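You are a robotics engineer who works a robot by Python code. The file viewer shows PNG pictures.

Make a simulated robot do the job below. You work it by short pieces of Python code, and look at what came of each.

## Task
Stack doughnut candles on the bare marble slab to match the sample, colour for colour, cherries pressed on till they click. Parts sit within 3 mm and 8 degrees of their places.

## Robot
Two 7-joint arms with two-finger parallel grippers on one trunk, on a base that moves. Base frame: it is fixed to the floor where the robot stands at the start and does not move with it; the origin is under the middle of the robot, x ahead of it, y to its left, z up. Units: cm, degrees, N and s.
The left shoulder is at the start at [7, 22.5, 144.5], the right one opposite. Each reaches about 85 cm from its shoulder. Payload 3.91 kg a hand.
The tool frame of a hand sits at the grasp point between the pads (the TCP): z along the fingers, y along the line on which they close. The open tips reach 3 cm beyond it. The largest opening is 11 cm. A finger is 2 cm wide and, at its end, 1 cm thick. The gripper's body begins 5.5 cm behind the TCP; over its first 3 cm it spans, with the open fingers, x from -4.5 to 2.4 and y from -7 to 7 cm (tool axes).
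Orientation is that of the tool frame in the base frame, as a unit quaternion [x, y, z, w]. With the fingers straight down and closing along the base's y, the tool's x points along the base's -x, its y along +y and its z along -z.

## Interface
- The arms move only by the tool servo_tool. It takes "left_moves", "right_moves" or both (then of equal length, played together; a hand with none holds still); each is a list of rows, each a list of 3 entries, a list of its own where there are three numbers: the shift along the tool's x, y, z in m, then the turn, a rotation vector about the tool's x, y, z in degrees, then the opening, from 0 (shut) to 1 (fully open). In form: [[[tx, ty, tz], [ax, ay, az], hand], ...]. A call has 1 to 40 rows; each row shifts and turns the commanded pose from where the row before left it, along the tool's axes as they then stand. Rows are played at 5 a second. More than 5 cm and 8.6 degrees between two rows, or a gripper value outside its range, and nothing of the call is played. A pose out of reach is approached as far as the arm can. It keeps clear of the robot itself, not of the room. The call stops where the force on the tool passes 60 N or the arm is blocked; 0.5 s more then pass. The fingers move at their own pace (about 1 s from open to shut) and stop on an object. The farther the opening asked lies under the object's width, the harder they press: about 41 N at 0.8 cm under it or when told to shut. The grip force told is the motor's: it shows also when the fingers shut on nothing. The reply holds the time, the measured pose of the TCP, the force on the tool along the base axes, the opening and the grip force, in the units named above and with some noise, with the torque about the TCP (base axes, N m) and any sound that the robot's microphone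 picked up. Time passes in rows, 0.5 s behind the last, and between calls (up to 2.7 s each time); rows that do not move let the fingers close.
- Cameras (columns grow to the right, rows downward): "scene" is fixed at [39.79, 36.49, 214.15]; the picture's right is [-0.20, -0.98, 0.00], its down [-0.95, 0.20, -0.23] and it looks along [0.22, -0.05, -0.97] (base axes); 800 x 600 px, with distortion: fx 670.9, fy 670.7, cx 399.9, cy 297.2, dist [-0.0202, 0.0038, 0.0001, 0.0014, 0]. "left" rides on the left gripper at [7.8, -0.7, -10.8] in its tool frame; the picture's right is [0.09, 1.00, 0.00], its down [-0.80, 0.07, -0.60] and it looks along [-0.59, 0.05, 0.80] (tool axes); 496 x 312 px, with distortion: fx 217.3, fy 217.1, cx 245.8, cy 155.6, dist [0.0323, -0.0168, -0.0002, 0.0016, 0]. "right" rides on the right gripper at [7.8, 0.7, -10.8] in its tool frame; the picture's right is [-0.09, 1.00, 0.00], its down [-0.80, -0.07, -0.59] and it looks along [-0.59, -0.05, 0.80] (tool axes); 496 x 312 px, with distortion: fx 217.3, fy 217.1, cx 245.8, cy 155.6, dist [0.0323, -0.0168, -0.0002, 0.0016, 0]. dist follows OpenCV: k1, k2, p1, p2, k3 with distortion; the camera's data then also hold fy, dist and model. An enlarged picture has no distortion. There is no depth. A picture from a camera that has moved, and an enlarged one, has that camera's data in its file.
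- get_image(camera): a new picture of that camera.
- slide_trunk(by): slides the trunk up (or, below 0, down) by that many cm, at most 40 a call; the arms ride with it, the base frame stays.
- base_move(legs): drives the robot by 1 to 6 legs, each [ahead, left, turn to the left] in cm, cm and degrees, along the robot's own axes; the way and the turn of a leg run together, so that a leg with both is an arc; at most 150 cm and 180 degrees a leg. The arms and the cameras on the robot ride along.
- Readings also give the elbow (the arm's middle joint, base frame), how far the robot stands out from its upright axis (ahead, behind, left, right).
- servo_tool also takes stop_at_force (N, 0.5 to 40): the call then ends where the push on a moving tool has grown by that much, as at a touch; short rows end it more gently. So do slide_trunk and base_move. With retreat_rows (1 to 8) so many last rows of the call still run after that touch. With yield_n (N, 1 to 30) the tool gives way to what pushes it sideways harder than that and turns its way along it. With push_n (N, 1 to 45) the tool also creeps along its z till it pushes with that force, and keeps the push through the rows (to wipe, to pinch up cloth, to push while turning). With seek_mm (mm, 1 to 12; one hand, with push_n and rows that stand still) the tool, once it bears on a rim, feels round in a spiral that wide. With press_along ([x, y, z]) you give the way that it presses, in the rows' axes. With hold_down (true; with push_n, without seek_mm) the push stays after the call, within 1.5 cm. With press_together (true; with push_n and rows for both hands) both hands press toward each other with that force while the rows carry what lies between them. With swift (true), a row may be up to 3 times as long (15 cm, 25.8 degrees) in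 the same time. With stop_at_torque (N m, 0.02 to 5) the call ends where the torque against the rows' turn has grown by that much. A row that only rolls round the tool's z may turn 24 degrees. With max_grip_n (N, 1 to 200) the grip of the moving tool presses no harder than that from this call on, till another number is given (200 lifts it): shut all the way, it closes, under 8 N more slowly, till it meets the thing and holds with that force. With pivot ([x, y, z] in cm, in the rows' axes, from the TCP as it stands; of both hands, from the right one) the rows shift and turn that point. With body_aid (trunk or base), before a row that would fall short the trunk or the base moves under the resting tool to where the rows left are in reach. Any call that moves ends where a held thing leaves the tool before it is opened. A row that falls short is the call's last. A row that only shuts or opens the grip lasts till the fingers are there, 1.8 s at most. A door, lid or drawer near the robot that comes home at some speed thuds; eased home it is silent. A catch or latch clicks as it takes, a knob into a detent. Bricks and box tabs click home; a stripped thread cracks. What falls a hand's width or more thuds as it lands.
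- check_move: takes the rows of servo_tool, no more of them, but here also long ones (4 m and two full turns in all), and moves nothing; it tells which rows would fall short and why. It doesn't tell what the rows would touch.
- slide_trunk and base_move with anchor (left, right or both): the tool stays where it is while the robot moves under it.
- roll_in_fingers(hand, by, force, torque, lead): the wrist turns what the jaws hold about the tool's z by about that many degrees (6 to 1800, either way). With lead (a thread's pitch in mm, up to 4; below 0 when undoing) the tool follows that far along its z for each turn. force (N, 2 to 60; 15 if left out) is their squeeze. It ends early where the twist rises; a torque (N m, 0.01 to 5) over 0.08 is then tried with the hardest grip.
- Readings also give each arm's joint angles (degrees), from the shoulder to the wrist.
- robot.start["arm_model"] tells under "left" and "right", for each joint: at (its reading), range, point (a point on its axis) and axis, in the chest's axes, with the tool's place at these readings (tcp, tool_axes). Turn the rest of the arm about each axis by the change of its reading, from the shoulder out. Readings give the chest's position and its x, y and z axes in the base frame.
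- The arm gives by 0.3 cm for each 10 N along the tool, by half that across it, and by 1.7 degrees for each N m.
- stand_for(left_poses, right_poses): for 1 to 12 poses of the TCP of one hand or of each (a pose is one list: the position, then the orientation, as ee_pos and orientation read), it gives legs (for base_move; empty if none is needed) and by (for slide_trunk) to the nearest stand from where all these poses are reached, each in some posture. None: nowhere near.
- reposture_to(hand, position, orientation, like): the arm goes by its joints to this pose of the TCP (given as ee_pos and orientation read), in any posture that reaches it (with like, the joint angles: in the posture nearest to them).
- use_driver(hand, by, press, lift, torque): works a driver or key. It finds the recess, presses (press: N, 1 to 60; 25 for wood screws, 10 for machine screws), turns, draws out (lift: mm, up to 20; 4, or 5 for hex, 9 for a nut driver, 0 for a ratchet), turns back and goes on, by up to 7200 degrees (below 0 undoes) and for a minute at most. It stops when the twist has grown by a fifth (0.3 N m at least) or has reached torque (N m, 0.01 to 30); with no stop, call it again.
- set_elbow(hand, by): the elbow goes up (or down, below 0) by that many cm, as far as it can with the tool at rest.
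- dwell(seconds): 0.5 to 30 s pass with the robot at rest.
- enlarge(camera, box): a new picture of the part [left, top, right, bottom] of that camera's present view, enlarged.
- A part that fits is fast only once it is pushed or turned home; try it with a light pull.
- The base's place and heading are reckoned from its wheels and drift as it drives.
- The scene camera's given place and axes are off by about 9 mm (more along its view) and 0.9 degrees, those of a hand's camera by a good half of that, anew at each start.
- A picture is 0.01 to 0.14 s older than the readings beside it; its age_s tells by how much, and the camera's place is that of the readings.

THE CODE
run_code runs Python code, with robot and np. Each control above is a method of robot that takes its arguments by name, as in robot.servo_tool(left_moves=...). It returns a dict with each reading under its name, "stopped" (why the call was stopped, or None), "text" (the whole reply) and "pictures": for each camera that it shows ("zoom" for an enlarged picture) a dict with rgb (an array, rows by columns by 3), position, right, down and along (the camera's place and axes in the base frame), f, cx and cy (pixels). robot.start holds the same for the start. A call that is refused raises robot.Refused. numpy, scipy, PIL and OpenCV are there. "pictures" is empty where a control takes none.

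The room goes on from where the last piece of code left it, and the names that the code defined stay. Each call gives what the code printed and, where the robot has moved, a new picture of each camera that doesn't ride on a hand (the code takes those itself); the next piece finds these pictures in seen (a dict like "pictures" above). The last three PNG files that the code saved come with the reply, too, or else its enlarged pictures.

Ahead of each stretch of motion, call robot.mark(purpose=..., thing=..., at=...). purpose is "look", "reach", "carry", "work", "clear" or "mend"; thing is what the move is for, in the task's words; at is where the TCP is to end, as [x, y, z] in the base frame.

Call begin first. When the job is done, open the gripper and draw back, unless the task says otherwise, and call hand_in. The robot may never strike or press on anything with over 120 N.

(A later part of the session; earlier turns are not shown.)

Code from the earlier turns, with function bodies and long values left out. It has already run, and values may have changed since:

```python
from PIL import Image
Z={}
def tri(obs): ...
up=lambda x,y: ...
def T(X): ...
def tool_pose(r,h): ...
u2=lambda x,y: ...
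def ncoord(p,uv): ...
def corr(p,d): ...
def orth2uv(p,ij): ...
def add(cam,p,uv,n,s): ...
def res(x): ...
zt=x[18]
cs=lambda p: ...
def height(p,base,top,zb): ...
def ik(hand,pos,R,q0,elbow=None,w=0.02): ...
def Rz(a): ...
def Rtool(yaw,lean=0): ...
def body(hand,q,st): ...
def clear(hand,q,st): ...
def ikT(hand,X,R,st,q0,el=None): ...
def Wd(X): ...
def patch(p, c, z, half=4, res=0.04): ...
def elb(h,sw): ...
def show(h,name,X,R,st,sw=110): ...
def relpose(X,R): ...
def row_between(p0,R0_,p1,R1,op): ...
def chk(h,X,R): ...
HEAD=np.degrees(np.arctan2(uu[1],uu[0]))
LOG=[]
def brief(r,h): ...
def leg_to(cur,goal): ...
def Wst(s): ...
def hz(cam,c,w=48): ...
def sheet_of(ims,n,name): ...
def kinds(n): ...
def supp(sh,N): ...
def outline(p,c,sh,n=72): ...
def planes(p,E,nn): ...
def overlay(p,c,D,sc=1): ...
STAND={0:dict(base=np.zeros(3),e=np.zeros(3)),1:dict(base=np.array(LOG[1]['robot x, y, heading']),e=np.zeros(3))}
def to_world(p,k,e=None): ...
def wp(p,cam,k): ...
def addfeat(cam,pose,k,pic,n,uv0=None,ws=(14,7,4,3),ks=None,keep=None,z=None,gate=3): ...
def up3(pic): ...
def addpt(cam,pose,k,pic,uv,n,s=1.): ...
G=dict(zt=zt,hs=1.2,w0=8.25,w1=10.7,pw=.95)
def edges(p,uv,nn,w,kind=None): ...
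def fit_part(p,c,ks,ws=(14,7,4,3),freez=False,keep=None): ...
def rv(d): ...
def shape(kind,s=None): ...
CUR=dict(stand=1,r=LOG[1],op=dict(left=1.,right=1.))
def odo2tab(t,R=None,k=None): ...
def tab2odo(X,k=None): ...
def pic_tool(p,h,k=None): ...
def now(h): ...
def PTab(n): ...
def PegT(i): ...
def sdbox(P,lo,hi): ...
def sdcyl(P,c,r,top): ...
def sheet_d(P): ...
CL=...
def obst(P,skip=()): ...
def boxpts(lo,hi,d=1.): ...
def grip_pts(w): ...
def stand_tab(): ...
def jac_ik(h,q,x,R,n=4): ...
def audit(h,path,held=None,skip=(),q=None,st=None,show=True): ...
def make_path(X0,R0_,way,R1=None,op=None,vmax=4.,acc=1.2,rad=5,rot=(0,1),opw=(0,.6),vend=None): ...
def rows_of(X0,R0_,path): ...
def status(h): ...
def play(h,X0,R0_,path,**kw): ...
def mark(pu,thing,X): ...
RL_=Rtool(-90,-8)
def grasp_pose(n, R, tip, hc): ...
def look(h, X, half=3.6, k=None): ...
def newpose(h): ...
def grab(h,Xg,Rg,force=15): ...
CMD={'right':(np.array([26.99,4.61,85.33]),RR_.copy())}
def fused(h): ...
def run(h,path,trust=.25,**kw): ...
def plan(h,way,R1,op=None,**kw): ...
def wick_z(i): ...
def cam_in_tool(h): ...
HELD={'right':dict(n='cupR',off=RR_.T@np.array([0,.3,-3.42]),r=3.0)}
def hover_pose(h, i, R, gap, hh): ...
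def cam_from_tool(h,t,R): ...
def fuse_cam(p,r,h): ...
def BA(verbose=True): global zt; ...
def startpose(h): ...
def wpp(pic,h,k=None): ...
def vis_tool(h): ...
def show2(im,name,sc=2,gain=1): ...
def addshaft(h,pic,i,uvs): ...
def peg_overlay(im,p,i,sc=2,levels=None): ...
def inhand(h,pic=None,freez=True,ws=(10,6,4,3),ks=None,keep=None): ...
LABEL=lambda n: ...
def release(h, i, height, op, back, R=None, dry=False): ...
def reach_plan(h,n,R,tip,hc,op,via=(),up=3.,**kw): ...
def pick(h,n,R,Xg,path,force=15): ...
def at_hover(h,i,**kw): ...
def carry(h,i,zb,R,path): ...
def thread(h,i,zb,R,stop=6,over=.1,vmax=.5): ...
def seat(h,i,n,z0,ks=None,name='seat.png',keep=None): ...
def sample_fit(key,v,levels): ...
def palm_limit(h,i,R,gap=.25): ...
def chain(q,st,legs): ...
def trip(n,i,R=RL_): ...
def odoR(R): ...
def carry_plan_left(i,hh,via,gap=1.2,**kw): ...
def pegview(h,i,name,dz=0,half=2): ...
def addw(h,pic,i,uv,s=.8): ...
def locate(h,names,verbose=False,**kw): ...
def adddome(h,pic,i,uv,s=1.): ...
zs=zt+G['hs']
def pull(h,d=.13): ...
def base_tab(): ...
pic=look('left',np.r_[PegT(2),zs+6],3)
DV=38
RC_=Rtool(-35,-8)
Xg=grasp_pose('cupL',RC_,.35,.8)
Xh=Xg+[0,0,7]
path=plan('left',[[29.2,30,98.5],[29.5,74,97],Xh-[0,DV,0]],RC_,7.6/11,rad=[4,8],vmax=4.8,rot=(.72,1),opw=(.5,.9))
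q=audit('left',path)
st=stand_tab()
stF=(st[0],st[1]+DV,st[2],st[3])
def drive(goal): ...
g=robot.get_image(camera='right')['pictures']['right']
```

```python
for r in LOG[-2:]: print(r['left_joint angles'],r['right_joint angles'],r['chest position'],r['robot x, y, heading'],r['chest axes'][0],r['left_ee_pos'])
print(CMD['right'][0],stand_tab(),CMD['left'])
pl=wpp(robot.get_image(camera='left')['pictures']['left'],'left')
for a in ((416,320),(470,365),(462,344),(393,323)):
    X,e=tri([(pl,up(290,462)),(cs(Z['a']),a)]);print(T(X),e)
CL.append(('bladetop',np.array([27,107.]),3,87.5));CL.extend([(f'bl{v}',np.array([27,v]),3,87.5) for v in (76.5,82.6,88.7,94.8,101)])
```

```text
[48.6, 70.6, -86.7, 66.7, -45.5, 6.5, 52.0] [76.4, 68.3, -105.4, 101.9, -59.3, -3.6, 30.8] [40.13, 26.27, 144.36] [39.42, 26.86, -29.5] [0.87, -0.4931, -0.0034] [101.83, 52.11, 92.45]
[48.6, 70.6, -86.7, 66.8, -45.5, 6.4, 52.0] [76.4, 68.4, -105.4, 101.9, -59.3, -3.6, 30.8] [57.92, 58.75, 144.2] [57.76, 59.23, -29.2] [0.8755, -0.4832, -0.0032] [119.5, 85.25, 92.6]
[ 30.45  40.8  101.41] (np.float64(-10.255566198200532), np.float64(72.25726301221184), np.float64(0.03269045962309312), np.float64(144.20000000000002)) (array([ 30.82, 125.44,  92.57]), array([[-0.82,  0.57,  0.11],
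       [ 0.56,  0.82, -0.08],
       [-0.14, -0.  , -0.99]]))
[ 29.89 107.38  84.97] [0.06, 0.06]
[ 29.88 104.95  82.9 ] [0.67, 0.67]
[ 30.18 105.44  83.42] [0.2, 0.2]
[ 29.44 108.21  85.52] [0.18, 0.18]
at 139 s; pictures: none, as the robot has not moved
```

```python
zs=zt+G['hs'];CMD['left']=(vis_tool('left')[0],CMD['left'][1])
Xg,path=reach_plan('left','cupL',RC_,.33,.8,7.6,up=3.5)
pick('left','cupL',RC_,Xg,path)
X0=CMD['left'][0]
# lift and bring the hand in while turning it to the placing heading; then drive back
pl1=plan('left',[X0+[0,-.5,7],[30,112,95]],RL_,rad=6,vmax=4.5,rot=(.15,1));q=audit('left',pl1,held=(HELD['left']['off'],3))
st=stand_tab()
for dv in (-10,-20,-32): audit('left',[(pl1[-1][0]+[0,dv,0],RL_,.5)],q=q,st=(st[0],st[1]+dv,st[2],st[3]),held=(HELD['left']['off'],3))
```

```text
audit 6 rows [((0.2, 5), 'table'), ((0.8, 4), 'cupL'), ((2.06, 5), 'chocA'), ((3.47, 5), 'disc')] ikerr 0.0 q [ 45.  55. -90.  42. -40.  15.  47.]
left t=142.3 stop=None X [ 31.67 126.1   85.23] axis [ 6.43 -4.88] yaw -35.1 w 5.72 gf 11.9 F [0.0, 0.3, 0.8] 
    j [43.9, 56.3, -88.3, 44.7, -39.9, 13.4, 46.9] el [  9.  118.8 131.2] chest 144.3 sheet 47.1 upper {"left joints allow a turn about the tool's z of": [250.0, -360.0]}
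    miss [-0.02  0.23 -0.07] [-0.37  0.12 -0.16]
  in hand cupL off [ 0.3  -0.25 -3.33] was [ 0.28 -0.22 -3.3 ] res 0.79
  audit 10 rows [((0.97, 0), 'table'), ((2.92, 0), 'chocA')] ikerr 0.0 q [ 58.  68. -93.  85. -54.  -1.  14.]
  audit 1 rows [] ikerr 0.0 q [ 58.  68. -93.  85. -54.  -1.  14.]
  audit 1 rows [] ikerr 0.0 q [ 58.  68. -93.  85. -54.  -1.  14.]
  audit 1 rows [] ikerr 0.0 q [ 58.  68. -93.  85. -54.  -1.  14.]
at 142 s; pictures: scene, held.png
```

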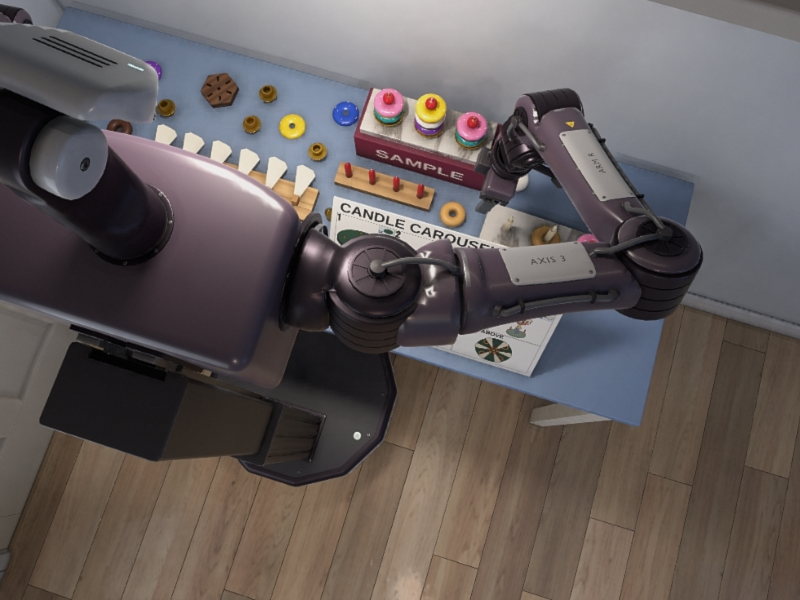

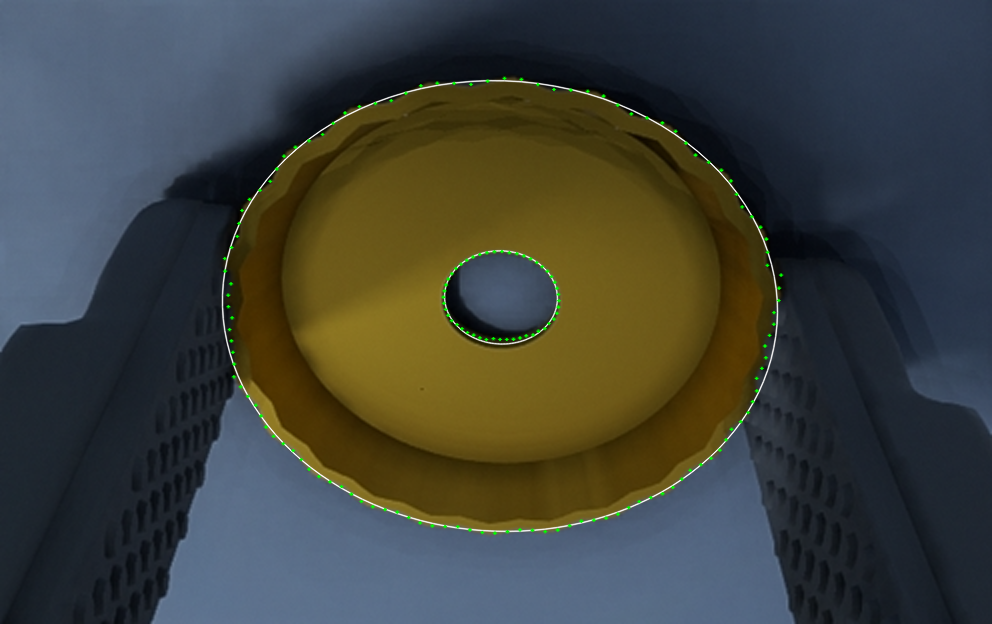

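```python
carry('left',0,zs,RL_,pl1)
drive((-10.6,41.5))
Xh=hover_pose('left',0,RL_,1.3,.16)
path=plan('left',[[29.6,66,96.8],[29.4,42,97],Xh],RL_,rad=[8,4],vmax=4.8);audit('left',path,held=(HELD['left']['off'],3))
t_=robot.check_move(left_moves=rows_of(*CMD['left'],path))['text'];print(t_,CMD['left'][0],CMD['right'][0])
```

```text
left t=144.7 stop=None X [ 29.95 112.09  94.96] axis [-0.15 -7.76] yaw -90.0 w 5.72 gf 12.3 F [-0.4, -0.7, 0.2] 
    j [57.2, 69.0, -92.5, 86.1, -53.8, -1.5, 14.4] el [  7.  122.3 137.7] chest 144.5 sheet 45.9 j7 {"left joints allow a turn about the tool's z of": [190.0, -160.0]}
    miss [-0.08  0.17 -0.02] [ 0.2   0.11 -0.02]
drive None 147.4 [-10.26  42.14  -0.07] {}
  audit 14 rows [((1.49, 13), 'part-peg0'), ((2.67, 4), 'box'), ((3.19, 13), 'peg0'), ((3.37, 3), 'part-candles')] ikerr 0.0 q [ 58.  10. -91.  79. -68. -26.  62.]
every row is in reach [30.32 81.5  94.99] [ 30.61   9.97 101.43]
at 147 s; pictures: scene
```

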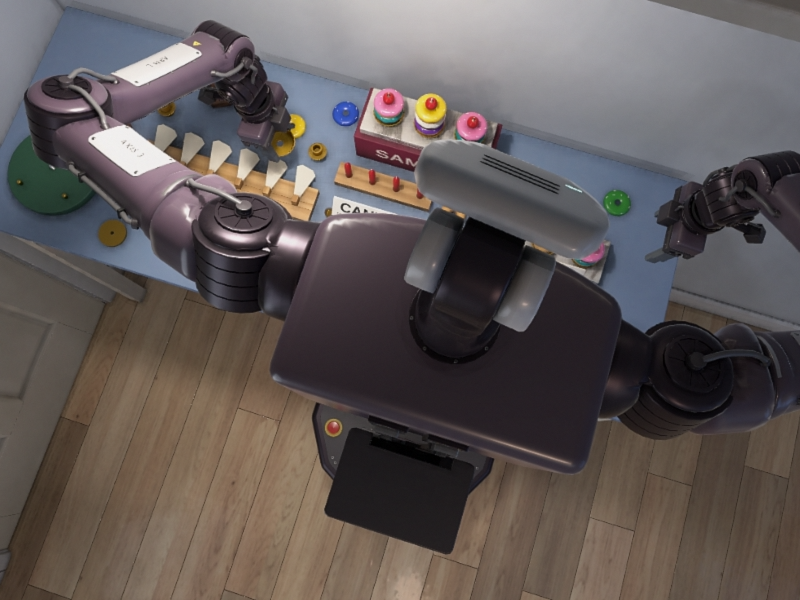

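```python
locate('right',['green']);locate('left',['yellow']);print(STAND[3])
CMD['left']=(vis_tool('left')[0],fused('left')[1]);zs=zt+G['hs']
Xh=hover_pose('left',0,RL_,1.3,.16)
path=plan('left',[[29.6,66,96.8],[29.4,42,97],Xh],RL_,rad=[8,4],vmax=4.8)
run('left',path)
locate('left',['white','plainB']);pA=look('left',np.r_[PegT(0),wick_z(0)],3.3);p=at_hover('left',0,pic=pA)
g=robot.get_image(camera='left')['pictures']['left'];Image.fromarray(up3(g)['rgb']).save('left.png')
```

```text
green [0.15 0.09 0.08]
BA pegs [array([29.4 , 34.86]), array([29.06, 26.89]), array([28.73, 18.92])] zt 82.00 bad ['l30_ cherryC cherry:2.0']
  vis [ 30.4    9.92 101.43] cmd [ 30.61   9.97 101.43]
   yellow [-0.15 -0.07  0.04]
BA pegs [array([29.4 , 34.86]), array([29.06, 26.89]), array([28.73, 18.92])] zt 82.00 bad ['l30_ cherryC cherry:2.0']
  vis [30.28 81.52 94.98] cmd [30.32 81.5  94.99]
{'base': array([ 43.35,  32.39, -29.  ]), 'e': array([-0.48,  0.23, -0.38]), 'e0': array([-0.42,  0.07, -0.24])}
left t=151.4 stop=None X [29.48 36.34 96.35] axis [-0.15 -7.75] yaw -90.1 w 5.72 gf 11.8 F [0.0, 0.0, -0.6] 
    j [57.8, 9.5, -90.6, 78.6, -68.7, -26.3, 62.1] el [ 22.1  67.4 128.3] chest 144.4 sheet 4.4 palm {"left joints allow a turn about the tool's z of": [270.0, -160.0]}
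    miss [ 0.09  0.11 -0.17] [ 0.16  0.14 -0.09]
   white [-0.05 -0.02  0.22]
   no fit plainB
   dropped plainB
BA pegs [array([29.4 , 34.85]), array([29.06, 26.89]), array([28.73, 18.92])] zt 82.00 bad ['l30_ cherryC cherry:2.0']
  vis [29.44 36.41 96.32] cmd [29.36 36.3  96.5 ]
  in hand cupL off [-0.02 -0.41 -3.38] was [-0.02 -0.37 -3.33] res 1.15
at 151 s; pictures: scene, marks.png, held.png, left.png
```

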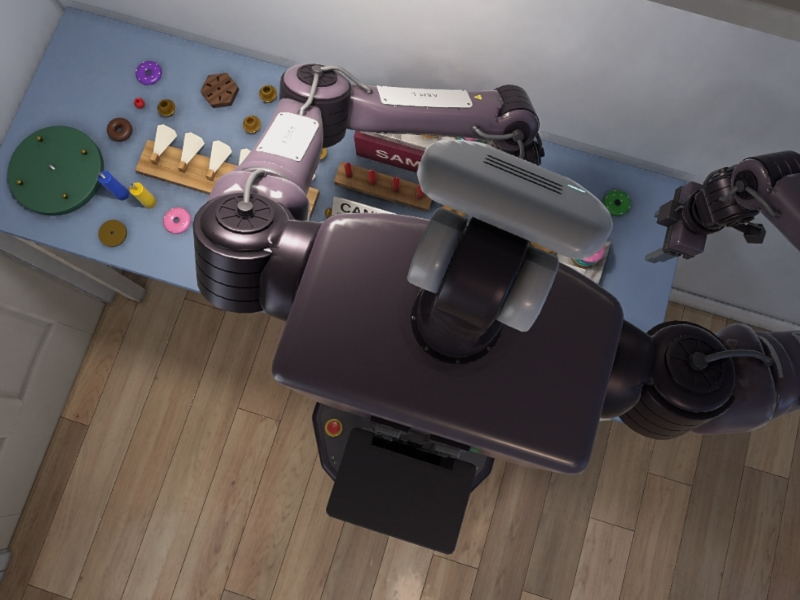

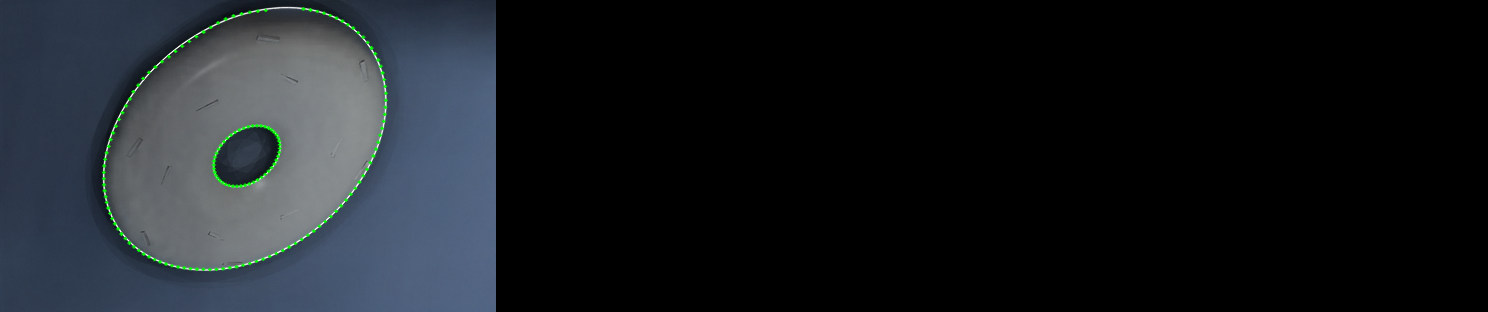

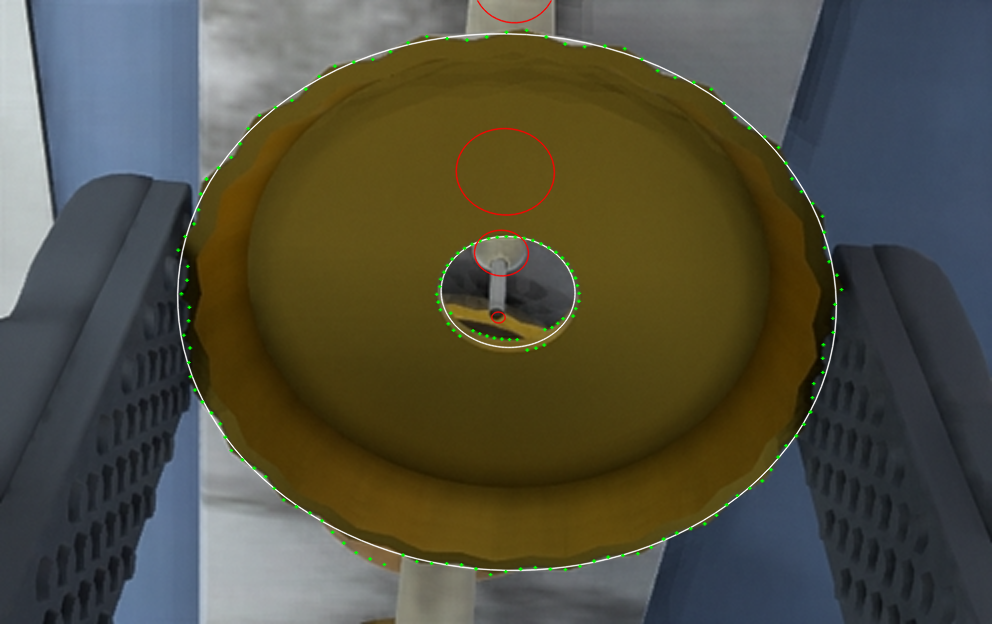

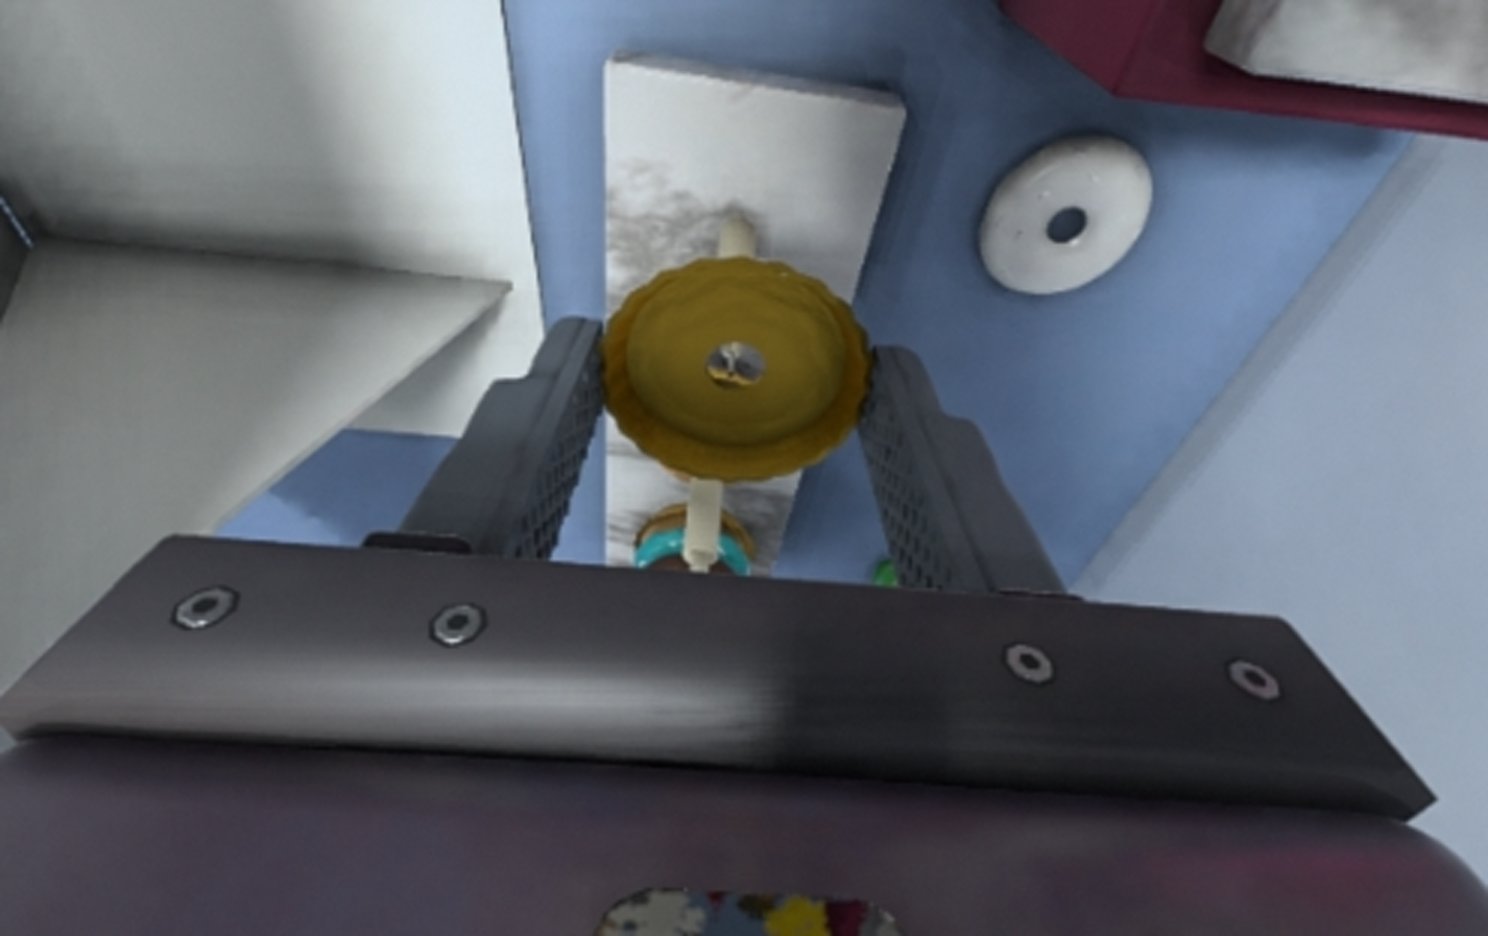

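```python
addw('left',pA,0,(497,315));addshaft('left',pA,0,[(468,20),(554.5,20)]);addshaft('left',pA,1,[(398,600),(474,600)])
BA(False);zs=zt+G['hs'];HELD['left']['off']=RL_.T@np.array([-.02,-.39,-3.35])
r=thread('left',0,zs,RL_,stop=5,over=0.0)
```

```text
BA pegs [array([29.4 , 34.86]), array([29.06, 26.89]), array([28.73, 18.92])] zt 82.00 bad ['l30_ cherryC cherry:2.0']
  audit 20 rows [((0.45, 19), 'slab'), ((0.94, 19), 'peg0'), ((2.15, 19), 'table'), ((3.46, 19), 'box')] ikerr 0.0 q [ 51.   3. -97.  60. -54. -23.  50.]
left t=156.3 stop=None X [29.39 35.22 87.41] axis [ 0.08 -7.68] yaw -89.9 w 5.72 gf 13.0 F [-0.1, -0.6, -0.4] 
    j [51.3, 2.8, -96.2, 61.2, -55.5, -24.7, 50.0] el [ 19.9  63.9 125.4] chest 144.4 sheet 5.0 j6 {"left joints allow a turn about the tool's z of": [260.0, -210.0]}
    miss [-0.04  0.    0.21] [ 0.29 -0.02  0.05]
  bottom at [29.38 34.86  0.05] wanted 0.0
at 156 s; pictures: scene, seat.png
```

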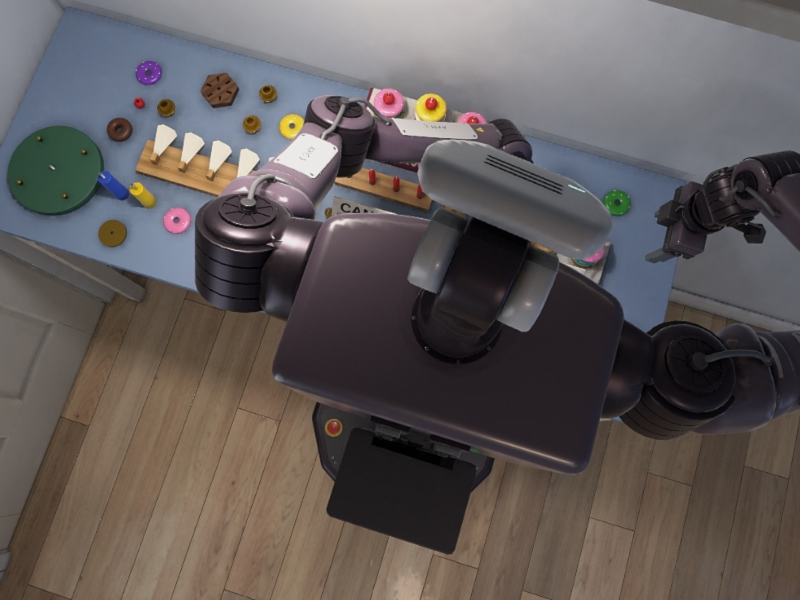

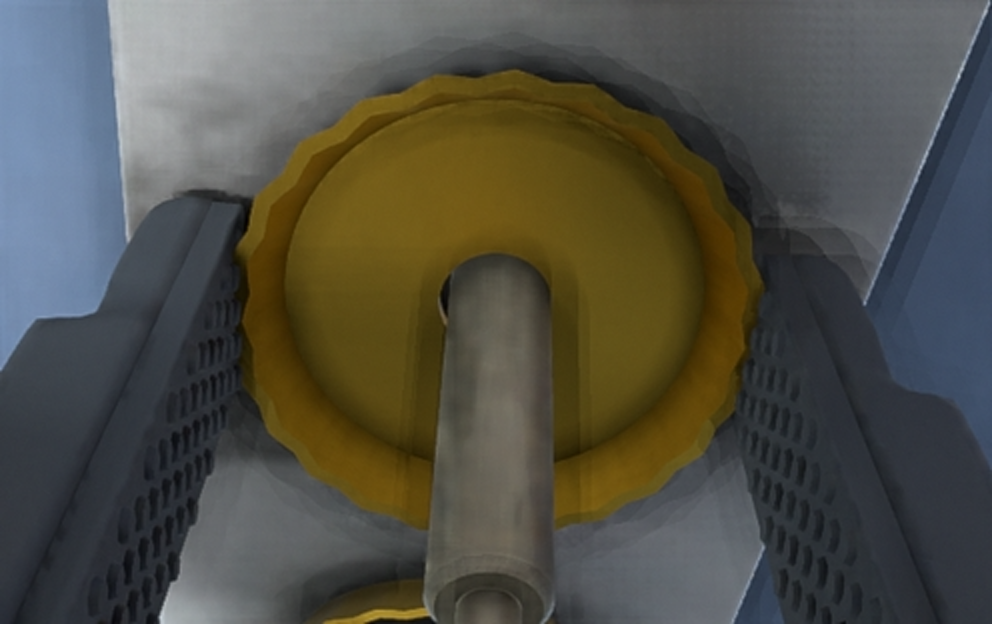

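```python
release('left',0,1.0,7.2,[[0,0,2],[0,3,5.5]])
locate('left',['white']);p=seat('left',0,'cup',0)
def to_near(n,R,tip,hc,op,zc=96.5,**kw):
    CMD['left']=(vis_tool('left')[0],CMD['left'][1])
    Xg=grasp_pose(n,R,tip,hc);X0=CMD['left'][0]
    path=plan('left',[[29.2,max(X0[1]+6,45),zc],[29.2,75,zc],Xg+[0,0,6.5],Xg],R,op/11,**{'rad':[4,11,3],'vmax':4.8,'vend':.7,'rot':(.55,.9),'opw':(.1,.5),**kw});audit('left',path)
    t_=robot.check_move(left_moves=rows_of(*CMD['left'],path))['text'];print(t_);return Xg,path
Rp=Rtool(-118,-8);Xg,path=to_near('chocB',Rp,.52,1.0,6.8)
```

```text
audit 6 rows [((0.51, 0), 'slab'), ((0.59, 0), 'stack0'), ((0.99, 0), 'peg0'), ((2.2, 0), 'table'), ((2.72, 5), 'box')] ikerr 0.0 q [ 55.  12. -93.  76. -63. -26.  56.]
left t=158.3 stop=None X [29.41 38.2  92.89] axis [-0.03 -7.72] yaw -90.0 w 7.21 gf 0.1 F [-0.2, 0.1, 0.0] 
    j [55.8, 11.5, -93.6, 76.6, -63.0, -26.0, 57.5] el [ 21.1  68.7 127.4] chest 144.4 sheet 5.8 j6 {"left joints allow a turn about the tool's z of": [270.0, -230.0]}
    miss [-0.02 -0.06  0.07] [0.18 0.11 0.  ]
   white [0.01 0.06 0.17]
BA pegs [array([29.39, 34.86]), array([29.06, 26.89]), array([28.73, 18.92])] zt 82.01 bad ['l30_ cherryC cherry:2.0']
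  vis [29.35 38.19 92.85] cmd [29.4  38.24 92.83]
  seat cup [-0.04 -0.05  0.03]
  audit 19 rows [((0.39, 18), 'table'), ((0.6, 16), 'chocB'), ((1.64, 18), 'cherryB'), ((1.9, 1), 'box')] ikerr 0.0 q [  38.   79. -111.   97.  -21.   -8.  -18.]
every row is in reach
at 158 s; pictures: scene, marks.png, seat.png
```

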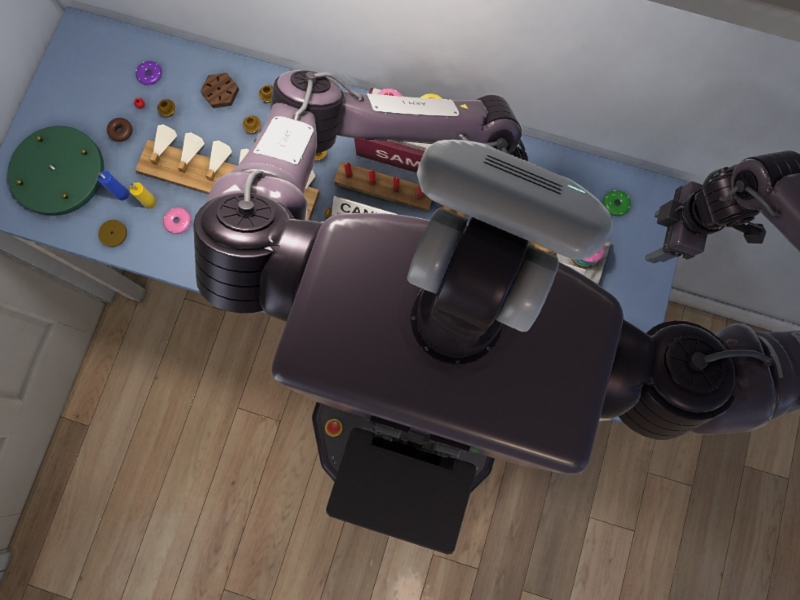

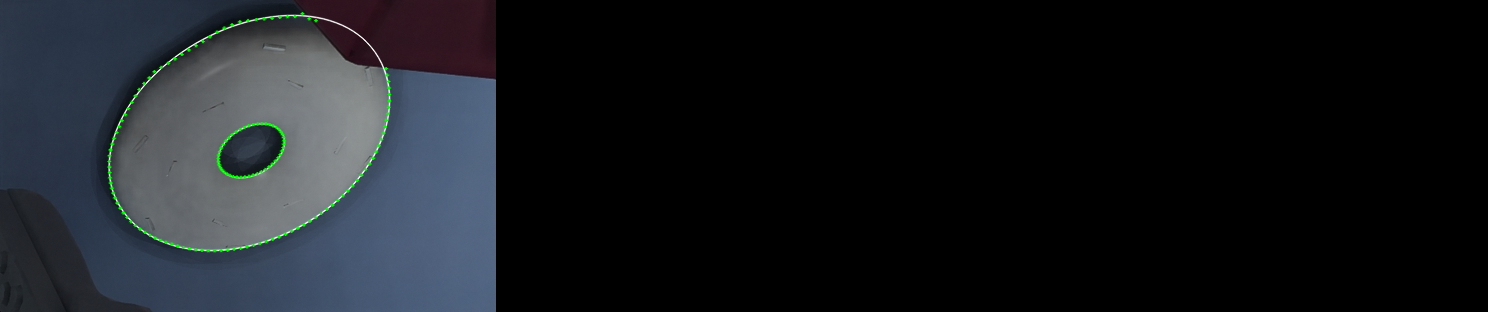

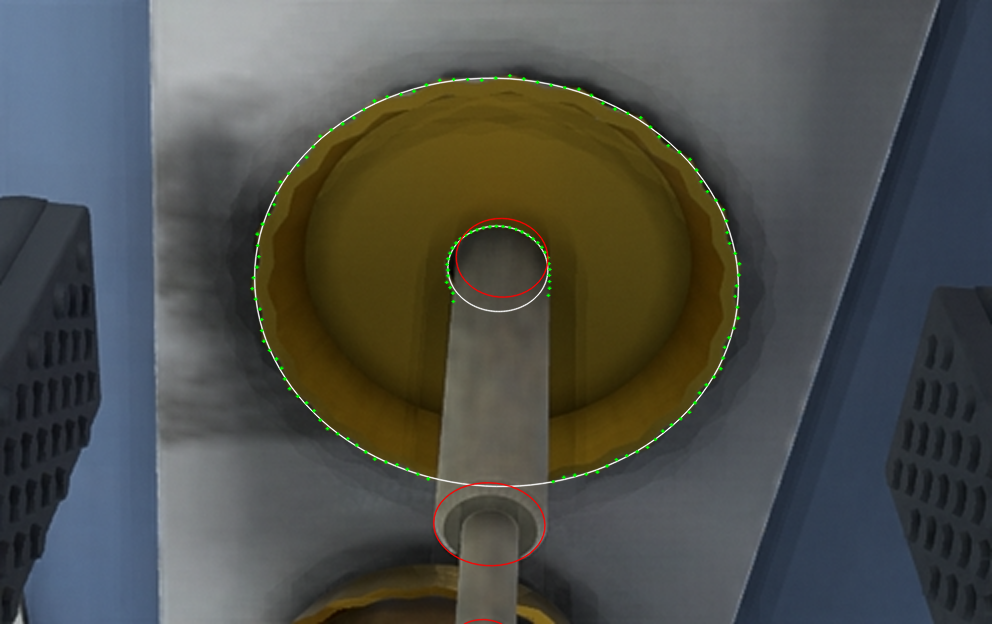

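```python
pick('left','chocB',Rp,Xg,path)
def from_near(i,hh,gap=1.3,first=(1,0,7.5),**kw):
    X0=CMD['left'][0];Xh=hover_pose('left',i,RL_,gap,hh) if hh else np.r_[PegT(i),wick_z(i)+gap]-RL_@HELD['left']['off']
    zc=Xh[2]+.4
    path=plan('left',[X0+first,[29.8,76,max(zc-1.5,96.3)],[29.4,Xh[1]+6,zc],Xh],RL_,**{'rad':[4,12,4],'vmax':4.8,'rot':(.08,.42),**kw});audit('left',path,held=(HELD['left']['off'],HELD['left']['r']))
    t_=robot.check_move(left_moves=rows_of(*CMD['left'],path))['text'];print(t_);assert 'every row' in t_;return path
path=from_near(0,1.0)
```

```text
left t=164.4 stop=None X [ 7.24 82.31 85.45] axis [-3.73 -6.96] yaw -117.8 w 5.09 gf 12.1 F [-0.8, -0.2, 0.3] 
    j [40.4, 79.5, -112.9, 98.8, -20.9, -8.8, -17.6] el [  0.8  93.8 138.1] chest 144.0 sheet 13.3 palm {"left joints allow a turn about the tool's z of": [160.0, -190.0]}
    miss [-0.14  0.19 -0.06] [0.04 0.   0.09]
  in hand chocB off [-0.23 -0.41 -3.46] was [-0.16 -0.31 -3.49] res 0.16
  audit 18 rows [((1.16, 0), 'table'), ((1.37, 16), 'part-peg0'), ((1.68, 0), 'cherryB'), ((2.15, 1), 'part-cherryB'), ((2.95, 9), 'box'), ((3.13, 0), 'part-tealA'), ((3.18, 17), 'peg0')] ikerr 0.0 q [ 60.  11. -93.  80. -68. -24.  64.]
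every row is in reach
at 164 s; pictures: scene, held.png
```

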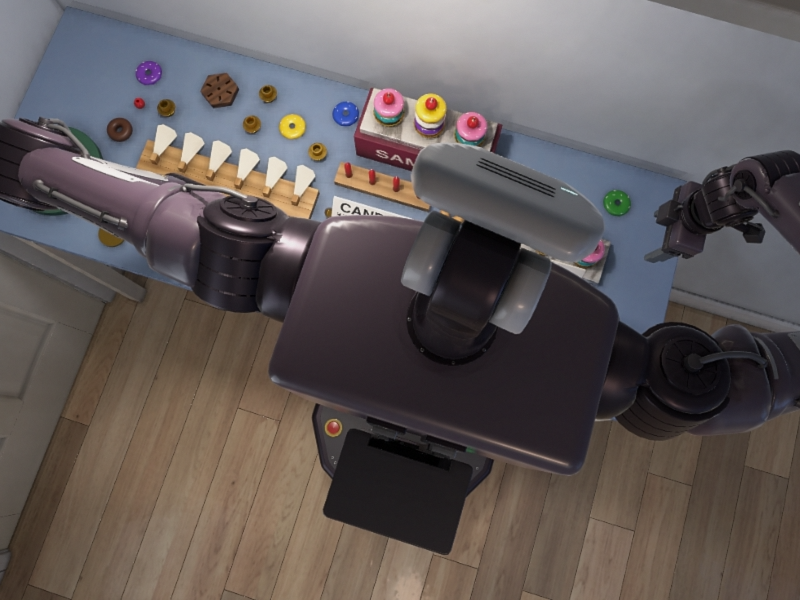

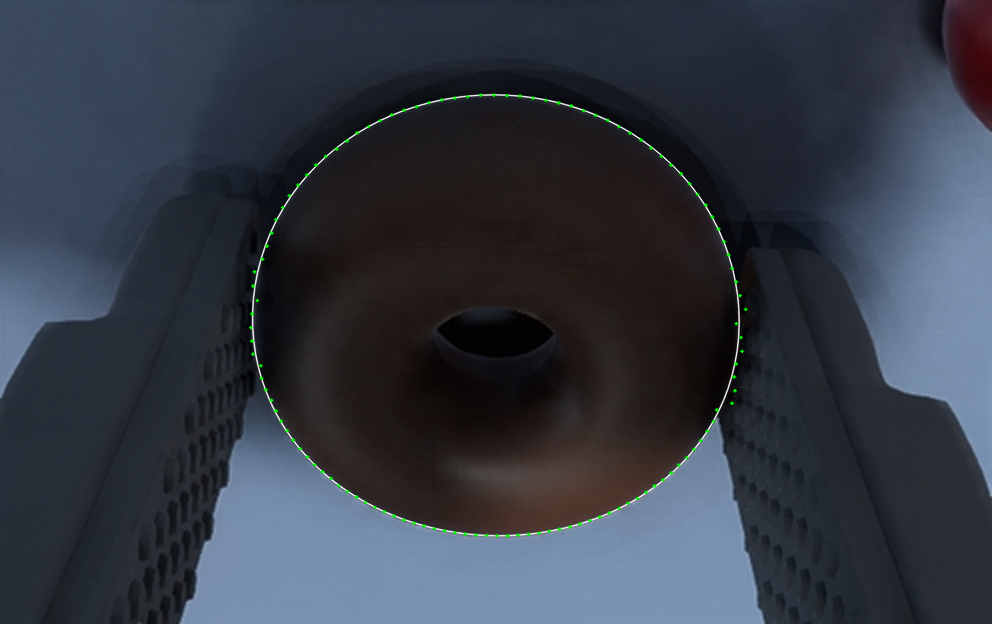

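```python
carry('left',0,zs+.7,RL_,path)
locate('left',['white']);pA=look('left',np.r_[PegT(0),wick_z(0)],3.3);p=at_hover('left',0,pic=pA)
```

```text
left t=168.5 stop=None X [29.26 37.13 96.83] axis [ 0.05 -7.79] yaw -89.9 w 5.09 gf 12.4 F [0.4, 0.6, -0.4] 
    j [58.8, 11.4, -91.5, 81.5, -68.7, -25.9, 63.6] el [ 22.3  68.6 128.6] chest 144.4 sheet 4.0 palm {"left joints allow a turn about the tool's z of": [270.0, -130.0]}
    miss [-0.    0.1   0.18] [ 0.21 -0.04  0.17]
   white [-0.02 -0.06  0.2 ]
BA pegs [array([29.39, 34.86]), array([29.06, 26.89]), array([28.73, 18.92])] zt 82.01 bad ['l30_ cherryC cherry:2.0']
  vis [29.22 37.23 96.78] cmd [29.29 37.11 96.71]
  in hand chocB off [-0.01 -0.48 -3.49] was [-0.01 -0.46 -3.46] res 0.43
at 169 s; pictures: scene, marks.png, held.png
```

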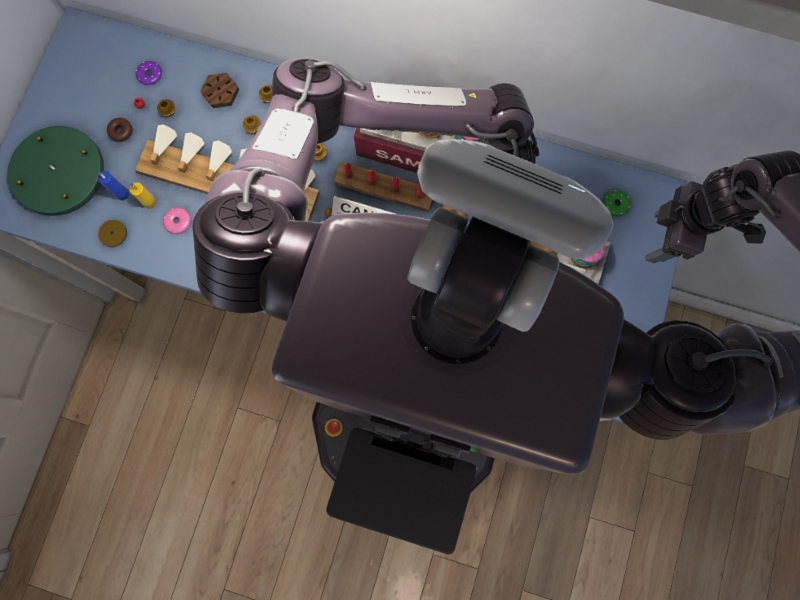

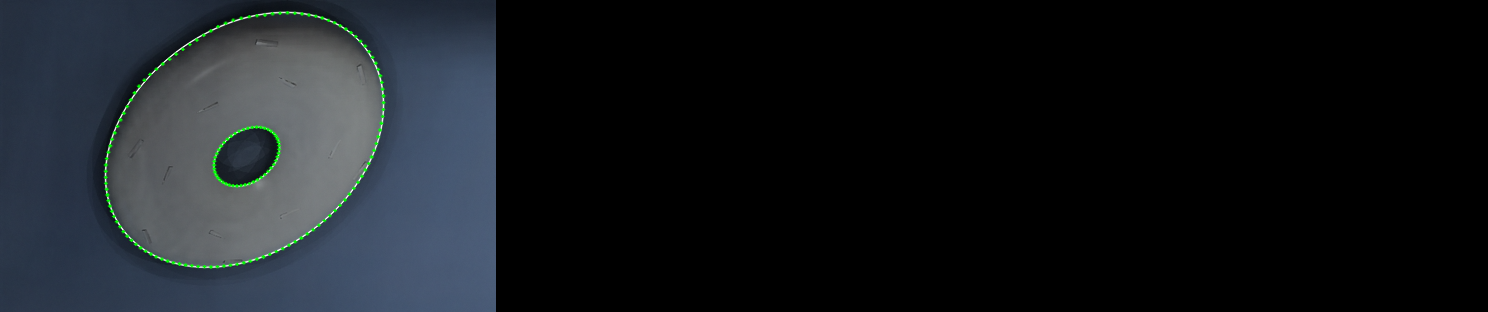

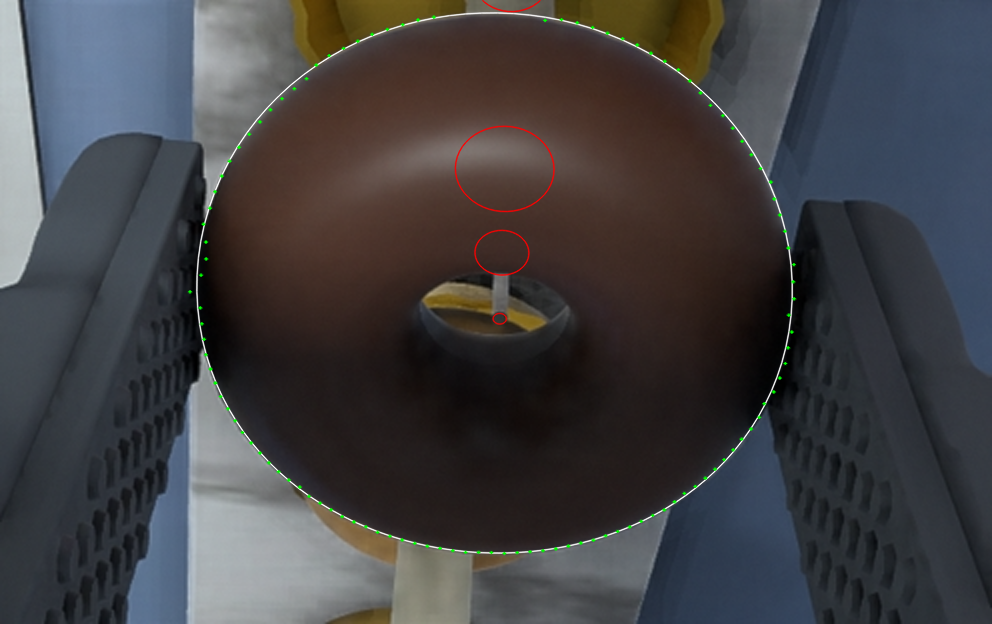

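```python
zs=zt+G['hs']
r=thread('left',0,zs+.75,RL_,stop=None,over=0,vmax=1.2)
assert abs(r['left_force'][2])<9 and not r['stopped']
release('left',0,2.4,7.2,[[0,0,2],[0,3,5]])
locate('left',['white']);p=seat('left',0,'choc',.3)
def to_hover(n,R,tip,hc,op,zc=96.5,up=3,**kw):
    CMD['left']=(vis_tool('left')[0],CMD['left'][1])
    Xg=grasp_pose(n,R,tip,hc);X0=CMD['left'][0]
    path=plan('left',[[29.2,max(X0[1]+6,45),zc],[29.2,75,zc],Xg+[0,0,up+3],Xg+[0,0,up]],R,op/11,**{'rad':[4,11,3],'vmax':4.8,'rot':(.55,.92),'opw':(.1,.5),**kw});audit('left',path+make_path(path[-1][0],R,[Xg],R,(op/11,op/11)))
    t_=robot.check_move(left_moves=rows_of(*CMD['left'],path))['text'];print(t_);assert 'every row' in t_;return Xg,path
Xg,path=to_hover('tealA',RL_,.1,.3,7.2)
```

```text
audit 11 rows [((0.14, 10), 'stack0'), ((1.35, 10), 'slab'), ((1.82, 10), 'peg0'), ((3.04, 10), 'table'), ((3.48, 10), 'box')] ikerr 0.0 q [ 53.   3. -98.  62. -56. -23.  52.]
left t=171.0 stop=None X [29.47 35.25 88.18] axis [ 0.11 -7.91] yaw -89.9 w 5.09 gf 12.4 F [-0.5, 0.3, 1.1] 
    j [52.3, 3.2, -96.8, 62.4, -55.9, -24.2, 51.5] el [ 20.   64.3 125.6] chest 144.4 sheet 5.0 j6 {"left joints allow a turn about the tool's z of": [260.0, -210.0]}
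    miss [ 0.08 -0.13  0.01] [ 0.15 -0.08  0.13]
  bottom at [29.41 34.83  0.75] wanted 0.75
  audit 6 rows [((0.56, 0), 'stack0'), ((1.35, 0), 'slab'), ((1.81, 0), 'peg0'), ((2.7, 5), 'box'), ((3.04, 0), 'table')] ikerr 0.0 q [ 56.  12. -93.  77. -63. -25.  57.]
left t=173.1 stop=None X [29.39 38.2  92.89] axis [ 0.1  -8.26] yaw -90.1 w 7.21 gf 0.1 F [0.7, 0.6, -0.2] 
    j [56.4, 12.0, -94.4, 77.1, -62.0, -25.2, 57.6] el [ 21.6  68.8 127.8] chest 144.4 sheet 5.8 j6 {"left joints allow a turn about the tool's z of": [270.0, -230.0]}
    miss [ 0.05 -0.1  -0.14] [-0.3  -0.12  0.04]
   white [-0.23 -0.04 -0.01]
BA pegs [array([29.39, 34.86]), array([29.05, 26.89]), array([28.73, 18.92])] zt 82.01 bad ['l30_ cherryC cherry:2.0']
  vis [29.54 38.25 93.  ] cmd [29.44 38.3  93.12]
  seat choc [-0.04 -0.05  0.26]
  audit 20 rows [((-0.03, 19), 'table'), ((0.8, 18), 'tealA'), ((1.79, 1), 'box'), ((2.29, 19), 'blades'), ((2.95, 19), 'yelcandle'), ((3.26, 11), 'bl82.6')] ikerr 0.0 q [  39.   79. -109.   84.  -19.    5.    5.]
every row is in reach
at 173 s; pictures: scene, marks.png, seat.png
```

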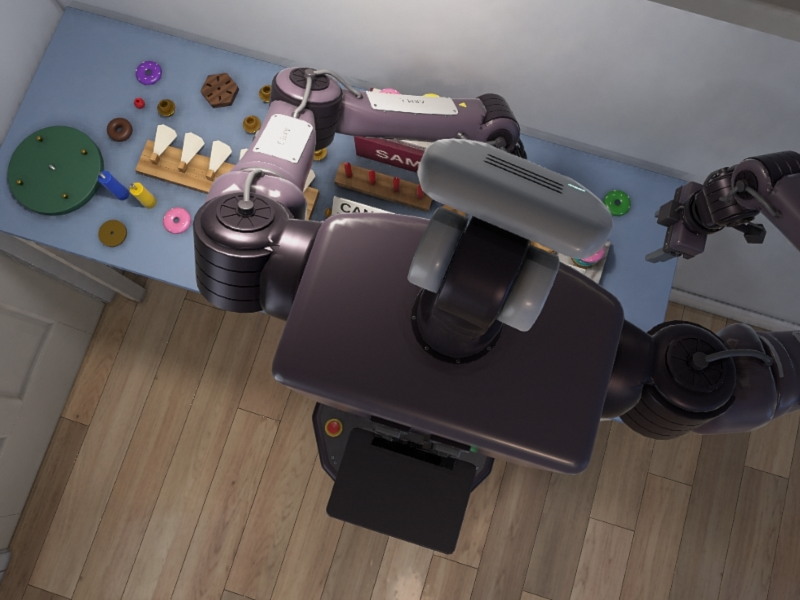

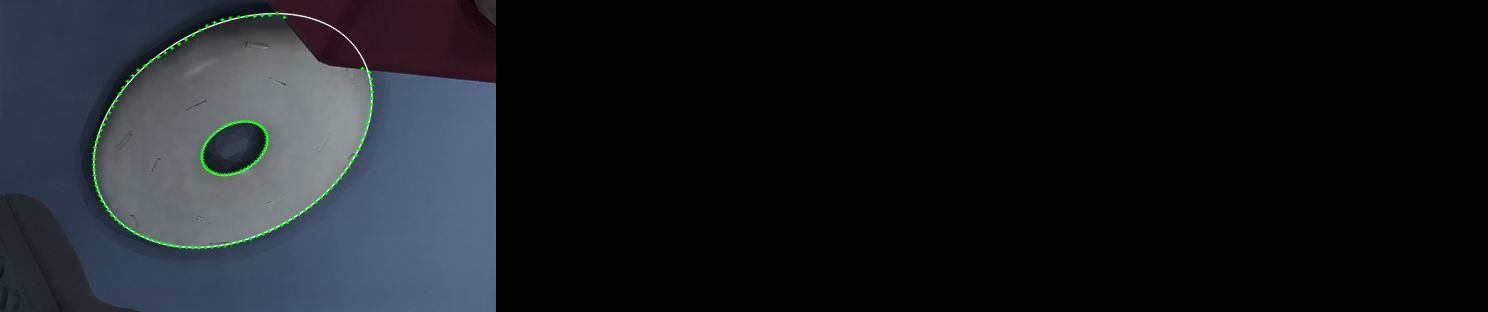

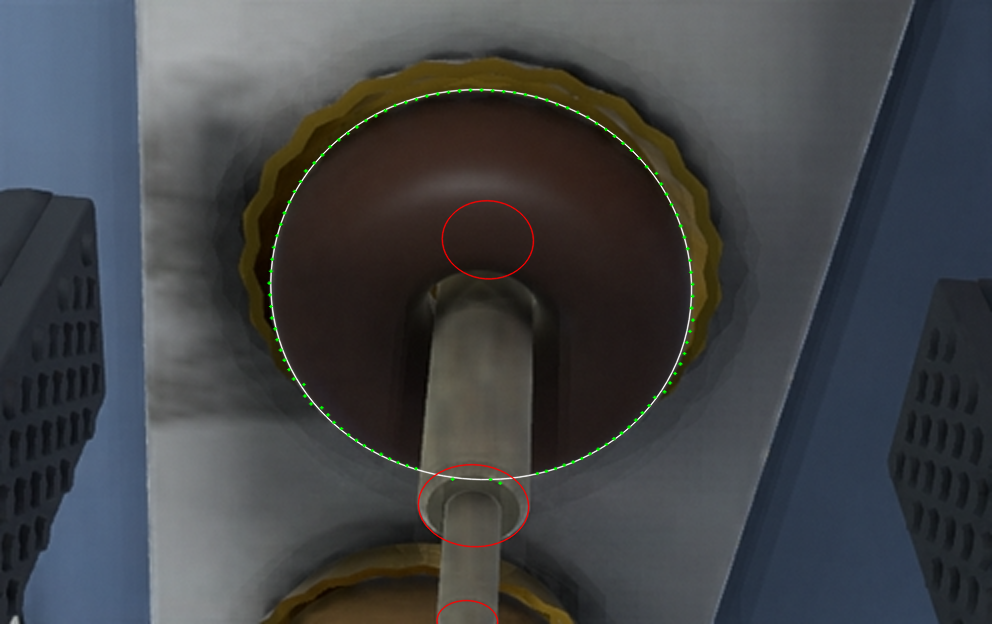

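```python
def finish_pick(h,n,R,tip,hc,marks,force):
    locate(h,marks);CMD[h]=(vis_tool(h)[0],CMD[h][1]);Xg=grasp_pose(n,R,tip,hc)
    path=plan(h,[Xg+[0,0,1.8],Xg],R,acc=.9,vend=.6,rad=1);audit(h,path);return pick(h,n,R,Xg,path,force=force)
mark('reach','teal icing',Xg);r=run('left',path);assert not r['stopped']
finish_pick('left','tealA',RL_,.08,.3,['tealA','pinkA','cherryB'],12)
path=from_near(0,.55)
```

```text
left t=177.5 stop=None X [11.18 89.75 88.09] axis [ 0.19 -8.27] yaw -90.0 w 7.21 gf 0.0 F [-0.1, 0.8, -0.6] 
    j [36.2, 84.9, -102.3, 91.1, -23.2, 3.1, 3.7] el [ -1.2  94.2 140.7] chest 144.5 sheet 22.5 j7 {"left joints allow a turn about the tool's z of": [170.0, -170.0]}
    miss [-0.04 -0.03 -0.01] [-0.27 -0.18  0.13]
   tealA [ 0.09 -0.03  0.02]
   no fit pinkA
   dropped pinkA
   cherryB [0.07 0.04 0.04]
BA pegs [array([29.4 , 34.86]), array([29.06, 26.89]), array([28.73, 18.92])] zt 82.01 bad ['l30_ cherryC cherry:1.9']
  vis [11.1 89.8 88.1] cmd [11.1  89.85 88.08]
  audit 4 rows [((-0.05, 3), 'table'), ((0.8, 2), 'tealA'), ((2.28, 3), 'blades'), ((2.94, 3), 'yelcandle')] ikerr 0.0 q [  34.   79. -103.   84.  -21.    4.    4.]
left t=180.4 stop=None X [11.05 89.89 85.14] axis [-0.11 -7.94] yaw -90.0 w 5.6 gf 11.5 F [0.5, 0.2, 4.8] 
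    j [38.5, 79.1, -108.6, 84.9, -19.4, 4.2, 5.2] el [  1.   93.5 138.4] chest 144.6 sheet 22.4 j7 {"left joints allow a turn about the tool's z of": [180.0, -170.0]}
    miss [-0.02  0.06  0.11] [0.03 0.08 0.07]
  in hand tealA off [-0.01 -0.42 -3.11] was [-0.   -0.38 -3.05] res 0.34
  audit 18 rows [((0.79, 0), 'table'), ((1.43, 16), 'part-peg0'), ((2.83, 1), 'part-cherryB'), ((2.84, 1), 'blades'), ((2.92, 9), 'box'), ((2.92, 17), 'peg0'), ((3.07, 0), 'yelcandle')] ikerr 0.0 q [ 58.  10. -92.  78. -67. -25.  62.]
every row is in reach
at 180 s; pictures: scene, marks.png, held.png
```

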